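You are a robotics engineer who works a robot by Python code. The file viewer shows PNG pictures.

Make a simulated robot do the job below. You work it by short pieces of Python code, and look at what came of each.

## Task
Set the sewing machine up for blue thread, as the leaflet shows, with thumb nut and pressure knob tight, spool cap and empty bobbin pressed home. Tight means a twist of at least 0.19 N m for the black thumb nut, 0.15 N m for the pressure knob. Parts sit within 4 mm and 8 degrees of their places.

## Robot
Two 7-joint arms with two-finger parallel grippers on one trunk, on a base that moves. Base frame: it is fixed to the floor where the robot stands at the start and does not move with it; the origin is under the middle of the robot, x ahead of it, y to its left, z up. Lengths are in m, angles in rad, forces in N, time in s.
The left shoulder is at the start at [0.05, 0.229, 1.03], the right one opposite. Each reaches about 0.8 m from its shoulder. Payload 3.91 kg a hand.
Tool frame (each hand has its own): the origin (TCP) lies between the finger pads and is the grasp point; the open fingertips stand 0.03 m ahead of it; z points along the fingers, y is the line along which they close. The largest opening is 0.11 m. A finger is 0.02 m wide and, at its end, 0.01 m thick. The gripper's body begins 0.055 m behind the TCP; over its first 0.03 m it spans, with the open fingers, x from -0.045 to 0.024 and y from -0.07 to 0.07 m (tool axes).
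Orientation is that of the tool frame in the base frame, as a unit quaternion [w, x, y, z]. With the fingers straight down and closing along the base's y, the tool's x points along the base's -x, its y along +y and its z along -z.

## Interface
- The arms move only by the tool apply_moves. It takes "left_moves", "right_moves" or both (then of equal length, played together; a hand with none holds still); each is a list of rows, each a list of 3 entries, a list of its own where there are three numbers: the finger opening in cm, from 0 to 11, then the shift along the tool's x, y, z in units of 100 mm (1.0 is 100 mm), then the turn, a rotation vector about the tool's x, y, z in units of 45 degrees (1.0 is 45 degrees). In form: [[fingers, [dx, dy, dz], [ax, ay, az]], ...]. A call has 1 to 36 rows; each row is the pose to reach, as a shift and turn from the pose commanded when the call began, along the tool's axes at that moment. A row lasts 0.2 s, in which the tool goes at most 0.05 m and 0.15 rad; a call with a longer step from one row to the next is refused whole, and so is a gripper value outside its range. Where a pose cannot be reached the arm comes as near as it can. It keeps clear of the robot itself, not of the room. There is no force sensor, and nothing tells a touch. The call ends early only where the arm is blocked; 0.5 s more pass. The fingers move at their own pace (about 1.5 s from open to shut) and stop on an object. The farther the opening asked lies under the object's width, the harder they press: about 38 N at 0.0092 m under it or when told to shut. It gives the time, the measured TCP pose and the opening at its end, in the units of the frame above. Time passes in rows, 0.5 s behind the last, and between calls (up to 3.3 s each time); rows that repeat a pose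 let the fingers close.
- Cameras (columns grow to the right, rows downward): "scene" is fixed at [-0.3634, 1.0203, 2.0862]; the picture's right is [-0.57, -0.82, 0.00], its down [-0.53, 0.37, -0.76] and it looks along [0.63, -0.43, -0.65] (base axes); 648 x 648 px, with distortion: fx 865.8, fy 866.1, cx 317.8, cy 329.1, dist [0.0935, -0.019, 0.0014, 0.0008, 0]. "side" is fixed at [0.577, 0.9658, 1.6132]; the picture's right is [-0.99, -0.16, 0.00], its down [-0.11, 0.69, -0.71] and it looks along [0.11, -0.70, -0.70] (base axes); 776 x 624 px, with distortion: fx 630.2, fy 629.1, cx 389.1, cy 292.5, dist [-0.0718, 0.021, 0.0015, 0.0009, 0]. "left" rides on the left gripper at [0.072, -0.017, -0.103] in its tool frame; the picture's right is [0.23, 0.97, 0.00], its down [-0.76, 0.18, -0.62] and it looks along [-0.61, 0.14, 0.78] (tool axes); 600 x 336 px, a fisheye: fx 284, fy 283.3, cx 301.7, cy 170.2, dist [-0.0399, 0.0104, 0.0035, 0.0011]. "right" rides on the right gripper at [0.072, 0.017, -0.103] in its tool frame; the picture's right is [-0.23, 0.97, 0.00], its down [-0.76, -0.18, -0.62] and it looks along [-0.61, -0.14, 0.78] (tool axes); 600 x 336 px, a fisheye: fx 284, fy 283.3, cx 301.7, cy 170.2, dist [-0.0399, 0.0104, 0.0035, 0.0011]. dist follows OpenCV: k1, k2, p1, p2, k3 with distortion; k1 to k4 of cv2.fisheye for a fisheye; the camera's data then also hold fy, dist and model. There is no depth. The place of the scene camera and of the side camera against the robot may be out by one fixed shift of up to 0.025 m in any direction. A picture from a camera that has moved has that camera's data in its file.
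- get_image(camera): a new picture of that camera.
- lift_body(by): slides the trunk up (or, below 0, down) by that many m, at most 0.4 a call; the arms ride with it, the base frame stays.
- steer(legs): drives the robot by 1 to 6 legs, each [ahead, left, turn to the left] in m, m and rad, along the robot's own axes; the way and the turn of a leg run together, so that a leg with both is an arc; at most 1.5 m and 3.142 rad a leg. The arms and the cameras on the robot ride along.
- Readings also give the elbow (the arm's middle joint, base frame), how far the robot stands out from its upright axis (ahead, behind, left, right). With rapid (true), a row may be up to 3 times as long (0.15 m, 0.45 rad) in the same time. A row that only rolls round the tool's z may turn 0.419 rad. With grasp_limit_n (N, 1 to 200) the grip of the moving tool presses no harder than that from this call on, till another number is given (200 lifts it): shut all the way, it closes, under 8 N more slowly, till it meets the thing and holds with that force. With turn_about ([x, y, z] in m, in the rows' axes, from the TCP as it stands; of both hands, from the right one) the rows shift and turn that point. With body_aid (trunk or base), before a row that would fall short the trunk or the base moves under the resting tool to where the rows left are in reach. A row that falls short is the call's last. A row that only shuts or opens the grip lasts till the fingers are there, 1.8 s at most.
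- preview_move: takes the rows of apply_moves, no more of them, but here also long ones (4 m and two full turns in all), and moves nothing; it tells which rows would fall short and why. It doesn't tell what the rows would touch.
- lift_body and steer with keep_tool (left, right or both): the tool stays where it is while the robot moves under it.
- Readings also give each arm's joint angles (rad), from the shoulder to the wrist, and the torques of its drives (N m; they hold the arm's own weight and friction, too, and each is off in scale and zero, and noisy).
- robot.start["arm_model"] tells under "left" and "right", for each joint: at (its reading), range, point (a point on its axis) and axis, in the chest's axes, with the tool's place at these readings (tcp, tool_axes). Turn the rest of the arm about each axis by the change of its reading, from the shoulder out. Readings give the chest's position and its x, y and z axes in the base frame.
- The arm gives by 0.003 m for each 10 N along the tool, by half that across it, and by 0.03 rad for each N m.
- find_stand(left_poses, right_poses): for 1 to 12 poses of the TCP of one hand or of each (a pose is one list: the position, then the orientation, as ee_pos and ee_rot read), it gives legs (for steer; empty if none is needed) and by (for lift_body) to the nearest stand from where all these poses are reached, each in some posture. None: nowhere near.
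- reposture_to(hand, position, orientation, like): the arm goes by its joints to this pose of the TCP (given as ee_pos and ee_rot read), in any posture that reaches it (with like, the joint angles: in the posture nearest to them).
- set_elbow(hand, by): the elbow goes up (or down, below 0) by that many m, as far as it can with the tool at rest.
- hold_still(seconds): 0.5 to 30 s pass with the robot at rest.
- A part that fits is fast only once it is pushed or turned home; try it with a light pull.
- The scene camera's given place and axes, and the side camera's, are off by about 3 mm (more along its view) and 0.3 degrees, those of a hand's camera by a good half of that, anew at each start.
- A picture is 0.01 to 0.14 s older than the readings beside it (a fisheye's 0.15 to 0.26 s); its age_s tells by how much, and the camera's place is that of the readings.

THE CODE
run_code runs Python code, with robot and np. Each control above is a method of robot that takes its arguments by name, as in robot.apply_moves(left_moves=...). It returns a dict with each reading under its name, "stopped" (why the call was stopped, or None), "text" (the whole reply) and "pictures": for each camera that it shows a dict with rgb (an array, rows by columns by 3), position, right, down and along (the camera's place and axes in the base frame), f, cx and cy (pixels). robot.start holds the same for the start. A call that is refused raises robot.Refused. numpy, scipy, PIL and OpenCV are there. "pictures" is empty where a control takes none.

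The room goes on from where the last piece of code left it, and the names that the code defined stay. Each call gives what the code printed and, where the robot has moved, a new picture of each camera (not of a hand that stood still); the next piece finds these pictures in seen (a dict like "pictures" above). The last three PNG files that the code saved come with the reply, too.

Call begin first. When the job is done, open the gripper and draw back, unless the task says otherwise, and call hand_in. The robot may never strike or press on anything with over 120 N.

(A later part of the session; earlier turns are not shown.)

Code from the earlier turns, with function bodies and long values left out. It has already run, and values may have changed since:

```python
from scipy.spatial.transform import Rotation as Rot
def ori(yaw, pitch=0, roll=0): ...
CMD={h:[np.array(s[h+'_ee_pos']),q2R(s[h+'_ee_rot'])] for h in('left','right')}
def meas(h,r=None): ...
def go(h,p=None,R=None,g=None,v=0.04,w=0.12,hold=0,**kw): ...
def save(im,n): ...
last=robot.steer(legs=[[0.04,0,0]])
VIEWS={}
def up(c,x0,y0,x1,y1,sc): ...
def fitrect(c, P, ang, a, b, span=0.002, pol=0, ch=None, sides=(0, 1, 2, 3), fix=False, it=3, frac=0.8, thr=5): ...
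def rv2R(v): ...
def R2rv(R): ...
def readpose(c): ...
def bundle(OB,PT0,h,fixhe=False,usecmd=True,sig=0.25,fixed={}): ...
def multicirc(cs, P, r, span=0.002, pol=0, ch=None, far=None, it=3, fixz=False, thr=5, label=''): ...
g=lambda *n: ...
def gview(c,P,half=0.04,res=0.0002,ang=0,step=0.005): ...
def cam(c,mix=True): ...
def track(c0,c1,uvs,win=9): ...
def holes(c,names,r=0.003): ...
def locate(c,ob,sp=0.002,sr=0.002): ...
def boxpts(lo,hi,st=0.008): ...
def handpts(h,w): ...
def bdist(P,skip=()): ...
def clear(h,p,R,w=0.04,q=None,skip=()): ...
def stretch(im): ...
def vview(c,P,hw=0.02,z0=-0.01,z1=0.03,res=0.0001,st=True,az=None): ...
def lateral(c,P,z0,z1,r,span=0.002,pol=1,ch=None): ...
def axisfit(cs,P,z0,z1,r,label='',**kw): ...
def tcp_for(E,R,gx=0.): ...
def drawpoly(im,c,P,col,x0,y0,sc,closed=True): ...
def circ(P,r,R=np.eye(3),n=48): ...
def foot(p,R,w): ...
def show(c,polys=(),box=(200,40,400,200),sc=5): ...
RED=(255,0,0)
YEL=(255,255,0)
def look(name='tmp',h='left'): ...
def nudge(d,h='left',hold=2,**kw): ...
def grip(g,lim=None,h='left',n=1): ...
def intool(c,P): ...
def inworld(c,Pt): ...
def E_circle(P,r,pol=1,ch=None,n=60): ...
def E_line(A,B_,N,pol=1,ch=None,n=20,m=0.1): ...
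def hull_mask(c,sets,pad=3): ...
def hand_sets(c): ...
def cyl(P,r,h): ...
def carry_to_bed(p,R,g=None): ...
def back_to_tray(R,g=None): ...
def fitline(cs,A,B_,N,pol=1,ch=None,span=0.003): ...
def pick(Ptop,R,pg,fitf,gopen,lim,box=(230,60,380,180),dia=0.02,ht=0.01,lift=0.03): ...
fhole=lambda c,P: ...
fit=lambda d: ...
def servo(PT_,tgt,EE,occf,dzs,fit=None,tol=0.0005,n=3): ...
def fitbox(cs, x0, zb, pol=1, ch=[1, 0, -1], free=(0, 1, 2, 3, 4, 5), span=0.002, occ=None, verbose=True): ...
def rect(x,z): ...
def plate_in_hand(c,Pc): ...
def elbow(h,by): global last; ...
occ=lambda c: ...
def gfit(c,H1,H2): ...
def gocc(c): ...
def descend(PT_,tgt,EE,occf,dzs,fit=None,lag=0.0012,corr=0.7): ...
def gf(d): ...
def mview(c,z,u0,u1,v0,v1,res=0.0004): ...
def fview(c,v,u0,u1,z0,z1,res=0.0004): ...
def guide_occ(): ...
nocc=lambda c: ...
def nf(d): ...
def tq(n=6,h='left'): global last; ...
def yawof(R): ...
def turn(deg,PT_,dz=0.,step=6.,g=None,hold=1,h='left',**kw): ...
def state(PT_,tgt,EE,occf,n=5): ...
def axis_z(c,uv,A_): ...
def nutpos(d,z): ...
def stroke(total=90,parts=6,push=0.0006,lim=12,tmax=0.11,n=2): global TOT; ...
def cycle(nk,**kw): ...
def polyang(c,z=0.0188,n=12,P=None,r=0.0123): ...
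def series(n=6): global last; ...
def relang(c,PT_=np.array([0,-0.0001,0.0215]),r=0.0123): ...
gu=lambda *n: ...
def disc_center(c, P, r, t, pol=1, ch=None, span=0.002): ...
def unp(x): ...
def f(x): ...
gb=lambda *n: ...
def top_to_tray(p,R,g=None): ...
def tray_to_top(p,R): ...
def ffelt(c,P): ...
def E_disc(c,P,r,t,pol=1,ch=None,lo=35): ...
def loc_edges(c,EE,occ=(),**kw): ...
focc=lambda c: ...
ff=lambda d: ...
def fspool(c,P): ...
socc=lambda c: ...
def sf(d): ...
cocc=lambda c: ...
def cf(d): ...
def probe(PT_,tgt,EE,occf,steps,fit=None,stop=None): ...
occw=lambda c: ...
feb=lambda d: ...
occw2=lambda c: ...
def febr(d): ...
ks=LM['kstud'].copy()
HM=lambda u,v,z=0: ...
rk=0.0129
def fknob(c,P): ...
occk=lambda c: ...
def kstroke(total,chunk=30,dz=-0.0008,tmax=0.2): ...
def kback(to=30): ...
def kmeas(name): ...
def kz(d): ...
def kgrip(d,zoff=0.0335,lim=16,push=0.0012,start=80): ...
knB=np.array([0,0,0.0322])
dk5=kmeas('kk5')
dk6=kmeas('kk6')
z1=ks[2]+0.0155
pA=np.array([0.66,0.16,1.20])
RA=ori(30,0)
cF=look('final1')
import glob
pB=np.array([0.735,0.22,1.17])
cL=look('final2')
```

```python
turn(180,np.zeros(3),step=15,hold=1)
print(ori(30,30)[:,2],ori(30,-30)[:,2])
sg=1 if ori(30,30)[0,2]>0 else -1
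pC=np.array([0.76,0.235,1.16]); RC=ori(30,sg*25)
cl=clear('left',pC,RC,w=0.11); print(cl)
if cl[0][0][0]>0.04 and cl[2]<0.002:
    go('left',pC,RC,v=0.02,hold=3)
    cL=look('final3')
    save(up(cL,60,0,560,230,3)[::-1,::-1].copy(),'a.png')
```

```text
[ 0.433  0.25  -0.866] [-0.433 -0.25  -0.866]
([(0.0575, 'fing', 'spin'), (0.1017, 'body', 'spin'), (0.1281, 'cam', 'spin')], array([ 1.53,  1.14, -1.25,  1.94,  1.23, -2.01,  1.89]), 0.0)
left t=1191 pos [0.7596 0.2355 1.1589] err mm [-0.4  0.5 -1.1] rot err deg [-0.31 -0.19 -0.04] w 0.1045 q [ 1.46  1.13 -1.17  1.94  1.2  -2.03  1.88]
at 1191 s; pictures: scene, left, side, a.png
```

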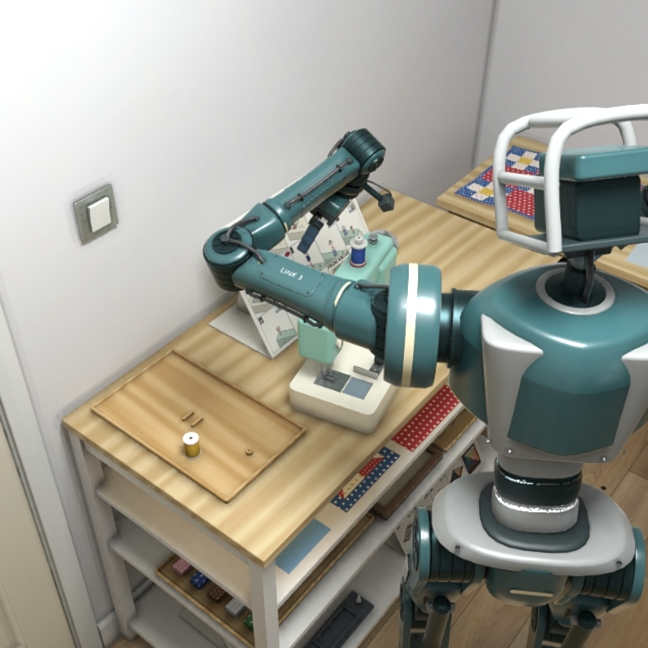

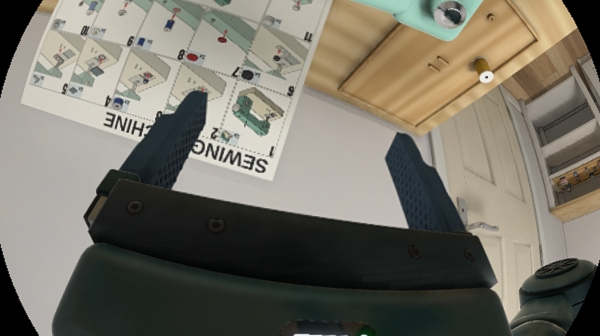

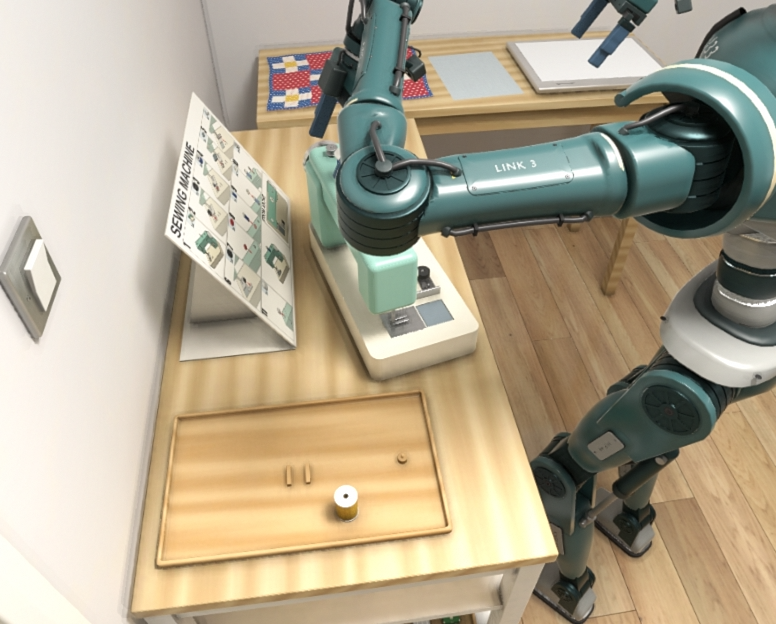

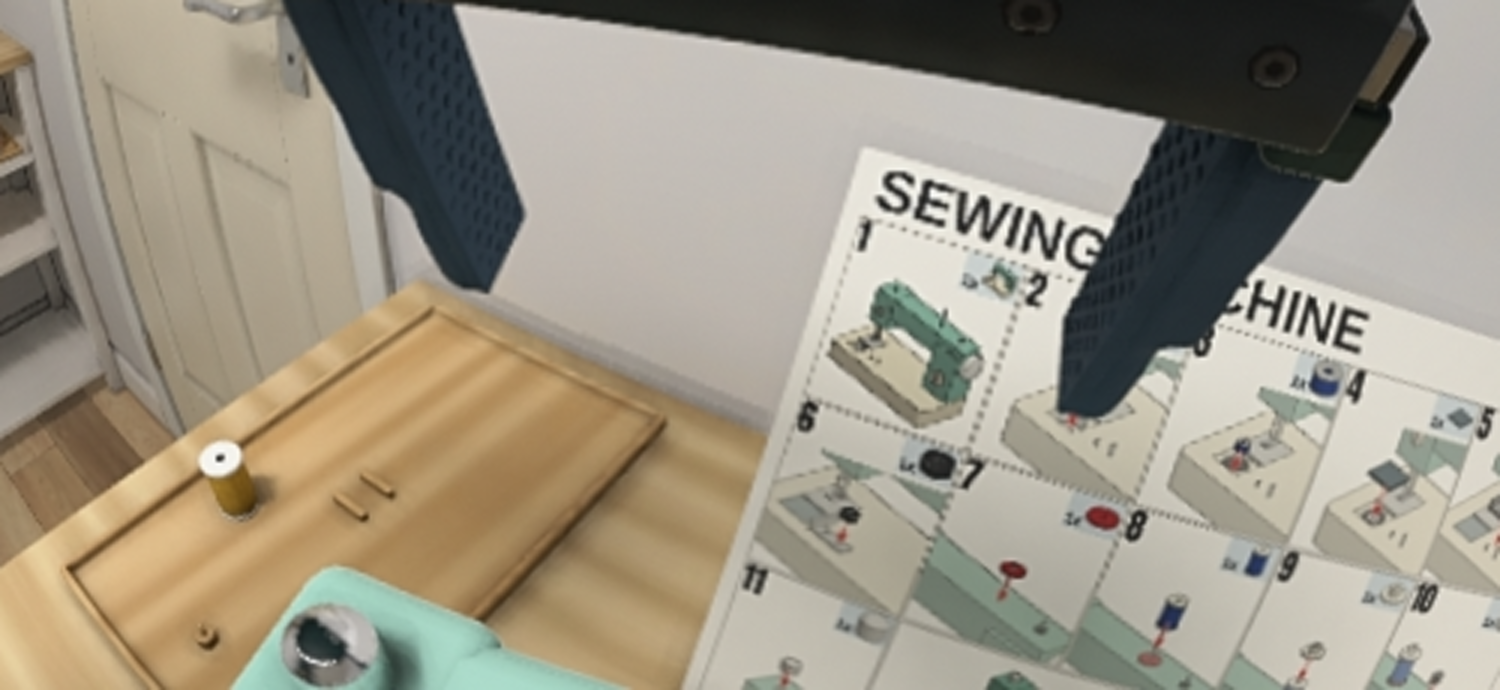

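```python
pD=np.array([0.79,0.19,1.17]); RD=ori(30,-12)
cl=clear('left',pD,RD,w=0.11); print(cl)
if cl[0][0][0]>0.04 and cl[2]<0.002:
    go('left',pD,RD,v=0.02,hold=3)
    cL=look('final4')
    save(up(cL,120,40,440,220,5)[::-1,::-1].copy(),'a.png')
```

```text
([(0.0732, 'fing', 'spin'), (0.1312, 'body', 'spin'), (0.139, 'box', 'spin')], array([ 1.43,  0.98, -1.  ,  1.37,  1.62, -1.98,  1.66]), 0.0)
left t=1193 pos [0.7898 0.1899 1.1693] err mm [-0.2 -0.1 -0.7] rot err deg [-0.08 -0.14 -0.04] w 0.1045 q [ 1.44  0.98 -1.01  1.37  1.62 -1.98  1.66]
at 1193 s; pictures: scene, left, side, a.png
```

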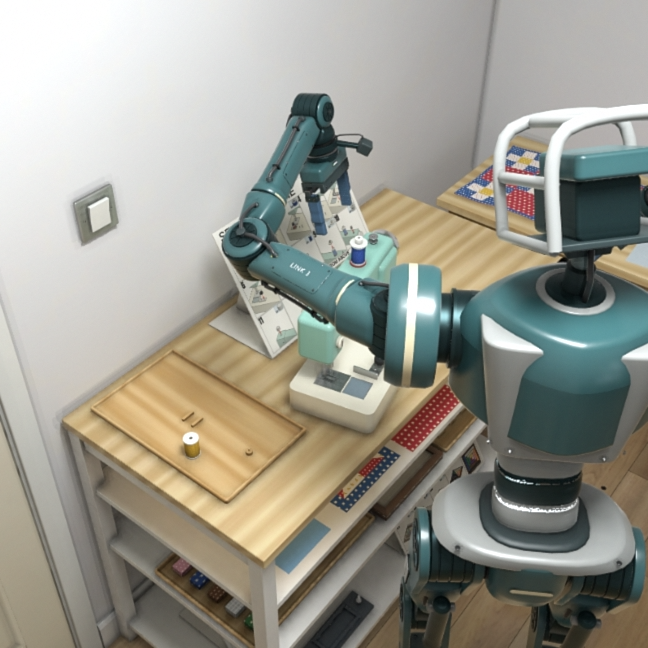

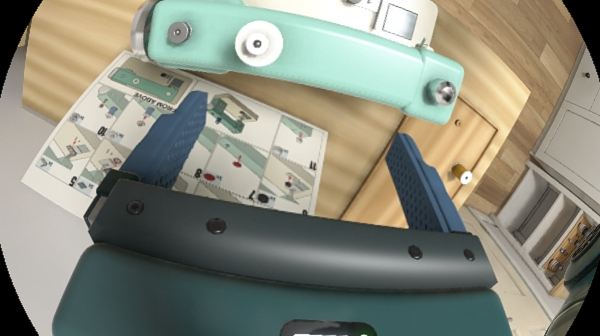

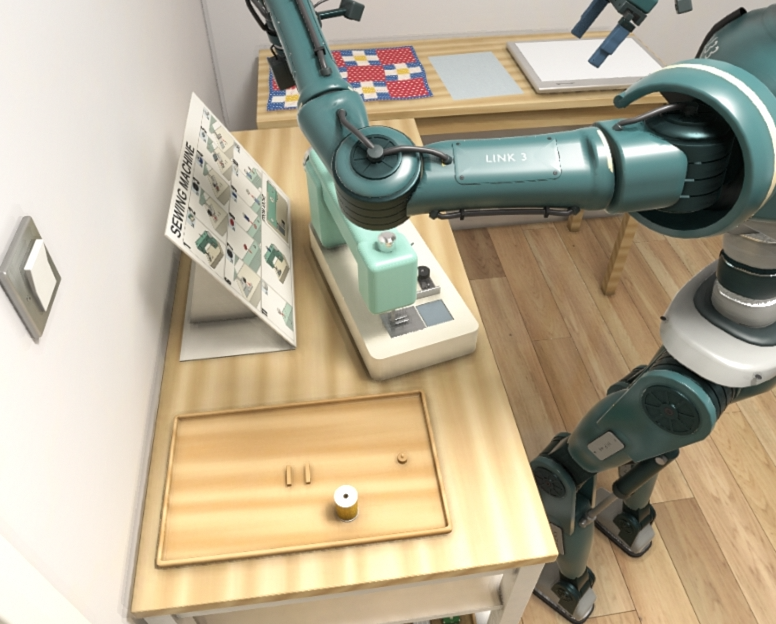

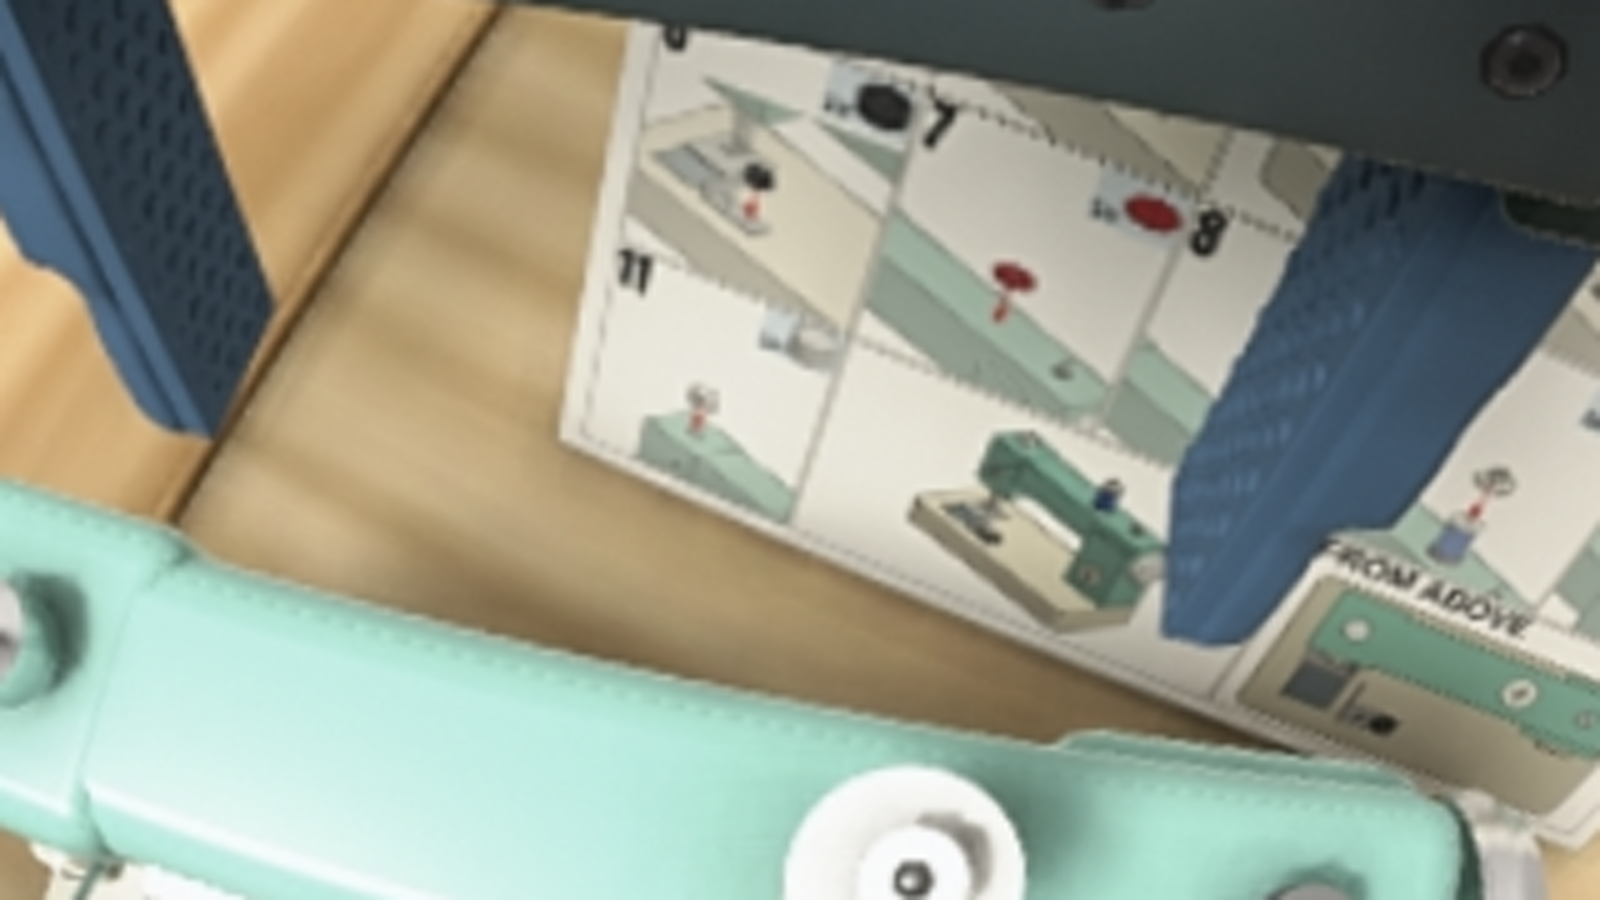

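```python
pE=np.array([0.54,0.26,1.17]); RE=ori(30,0)
print(clear('left',pE,RE,w=0.11))
go('left',np.array([0.70,0.23,1.19]),RE,v=0.03,quiet=True)
go('left',pE,RE,v=0.03,hold=3)
cE=look('final5')
save(up(cE,120,10,440,220,4)[::-1,::-1].copy(),'a.png')
s=robot.get_image(camera='side')['pictures']['side']['rgb']
from PIL import Image
Image.fromarray(s[120:390,280:500]).resize((880,1080),Image.BICUBIC).save('b.png')
print(last['left_gripper_width'],last['right_gripper_width'])
```

```text
([(0.1507, 'fing', 'head'), (0.1959, 'box', 'head'), (0.1961, 'body', 'head')], array([ 1.47,  1.49, -0.97,  2.49,  2.04, -1.67,  2.83]), 0.0)
left t=1196 pos [0.5389 0.2623 1.1694] err mm [-1.1  2.3 -0.6] rot err deg [-0.15 -0.17 -0.14] w 0.1045 q [ 1.33  1.48 -0.83  2.49  2.04 -1.68  2.83]
0.1045 0.1099
at 1196 s; pictures: scene, left, side, a.png, b.png
```

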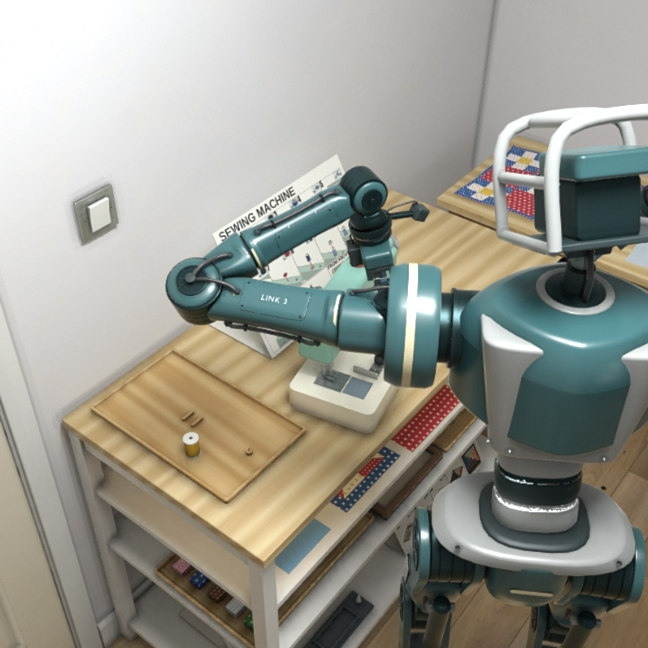

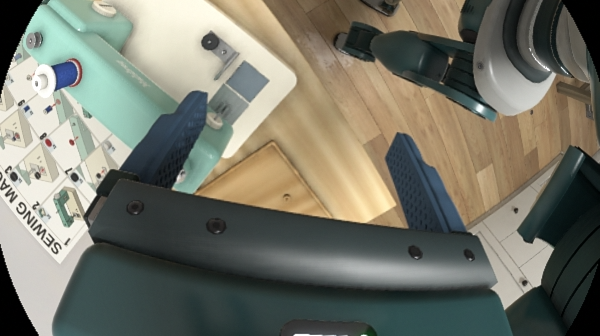

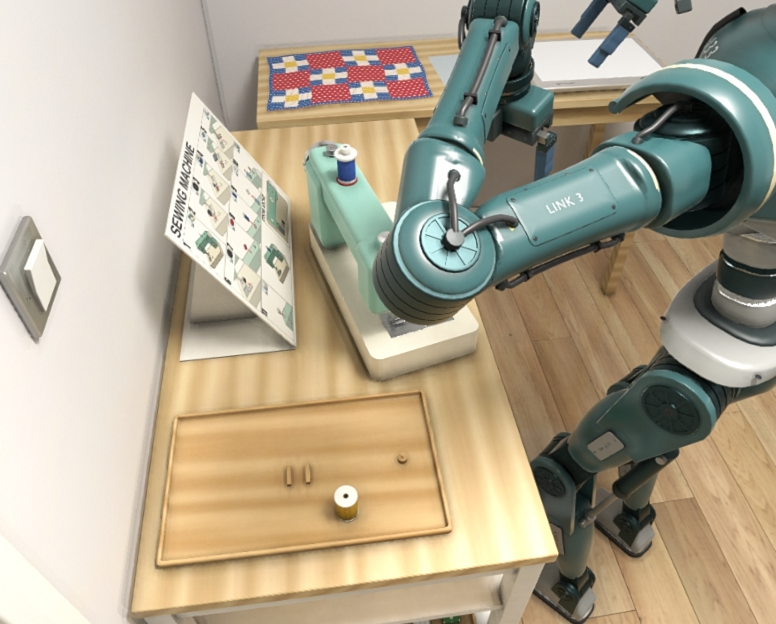

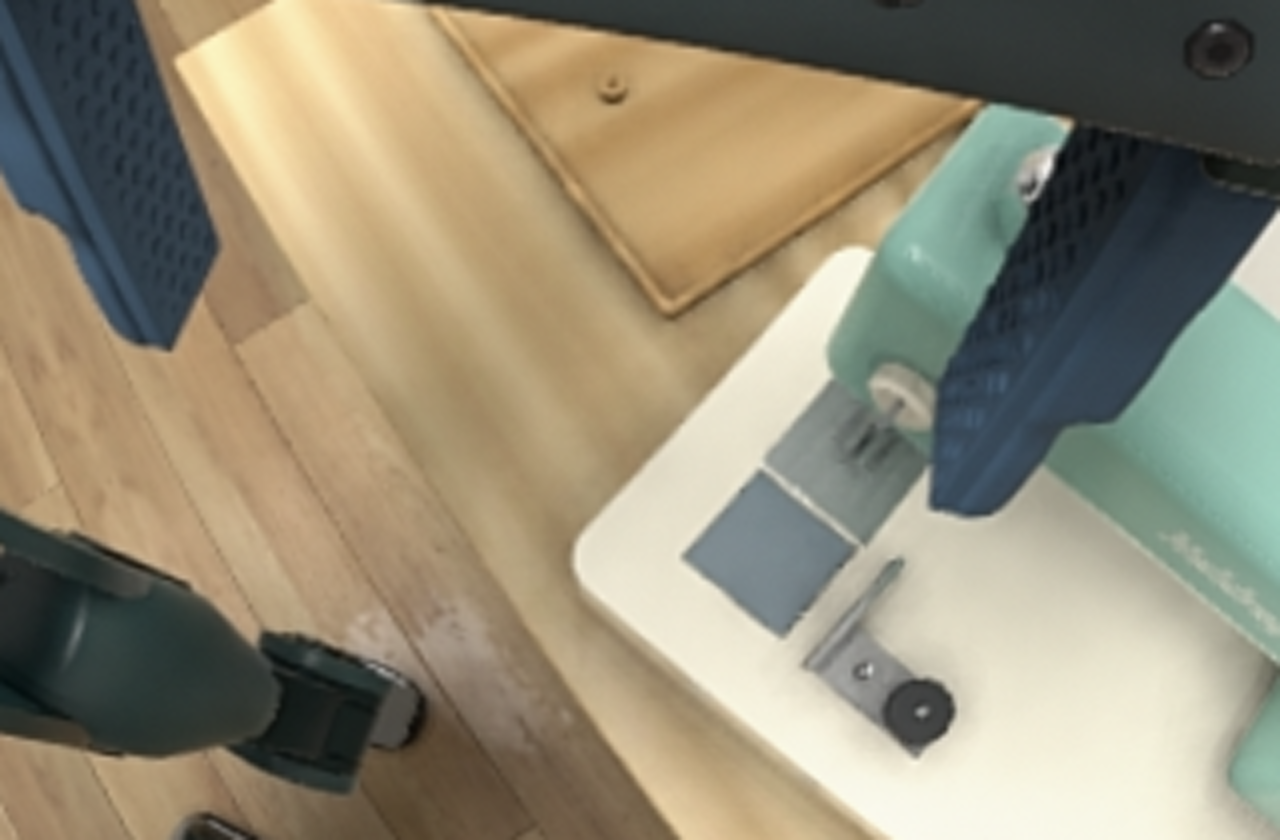

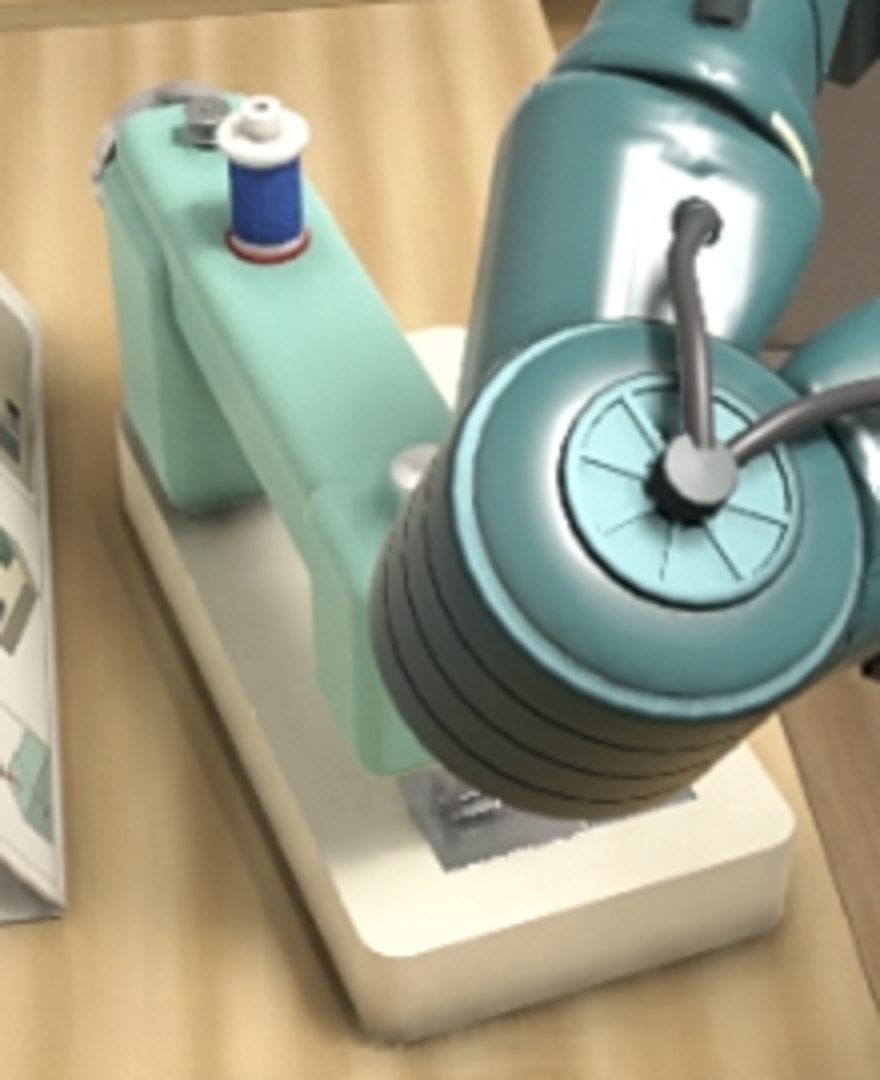

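Request:
hand_in()

```text
Handed in.
```

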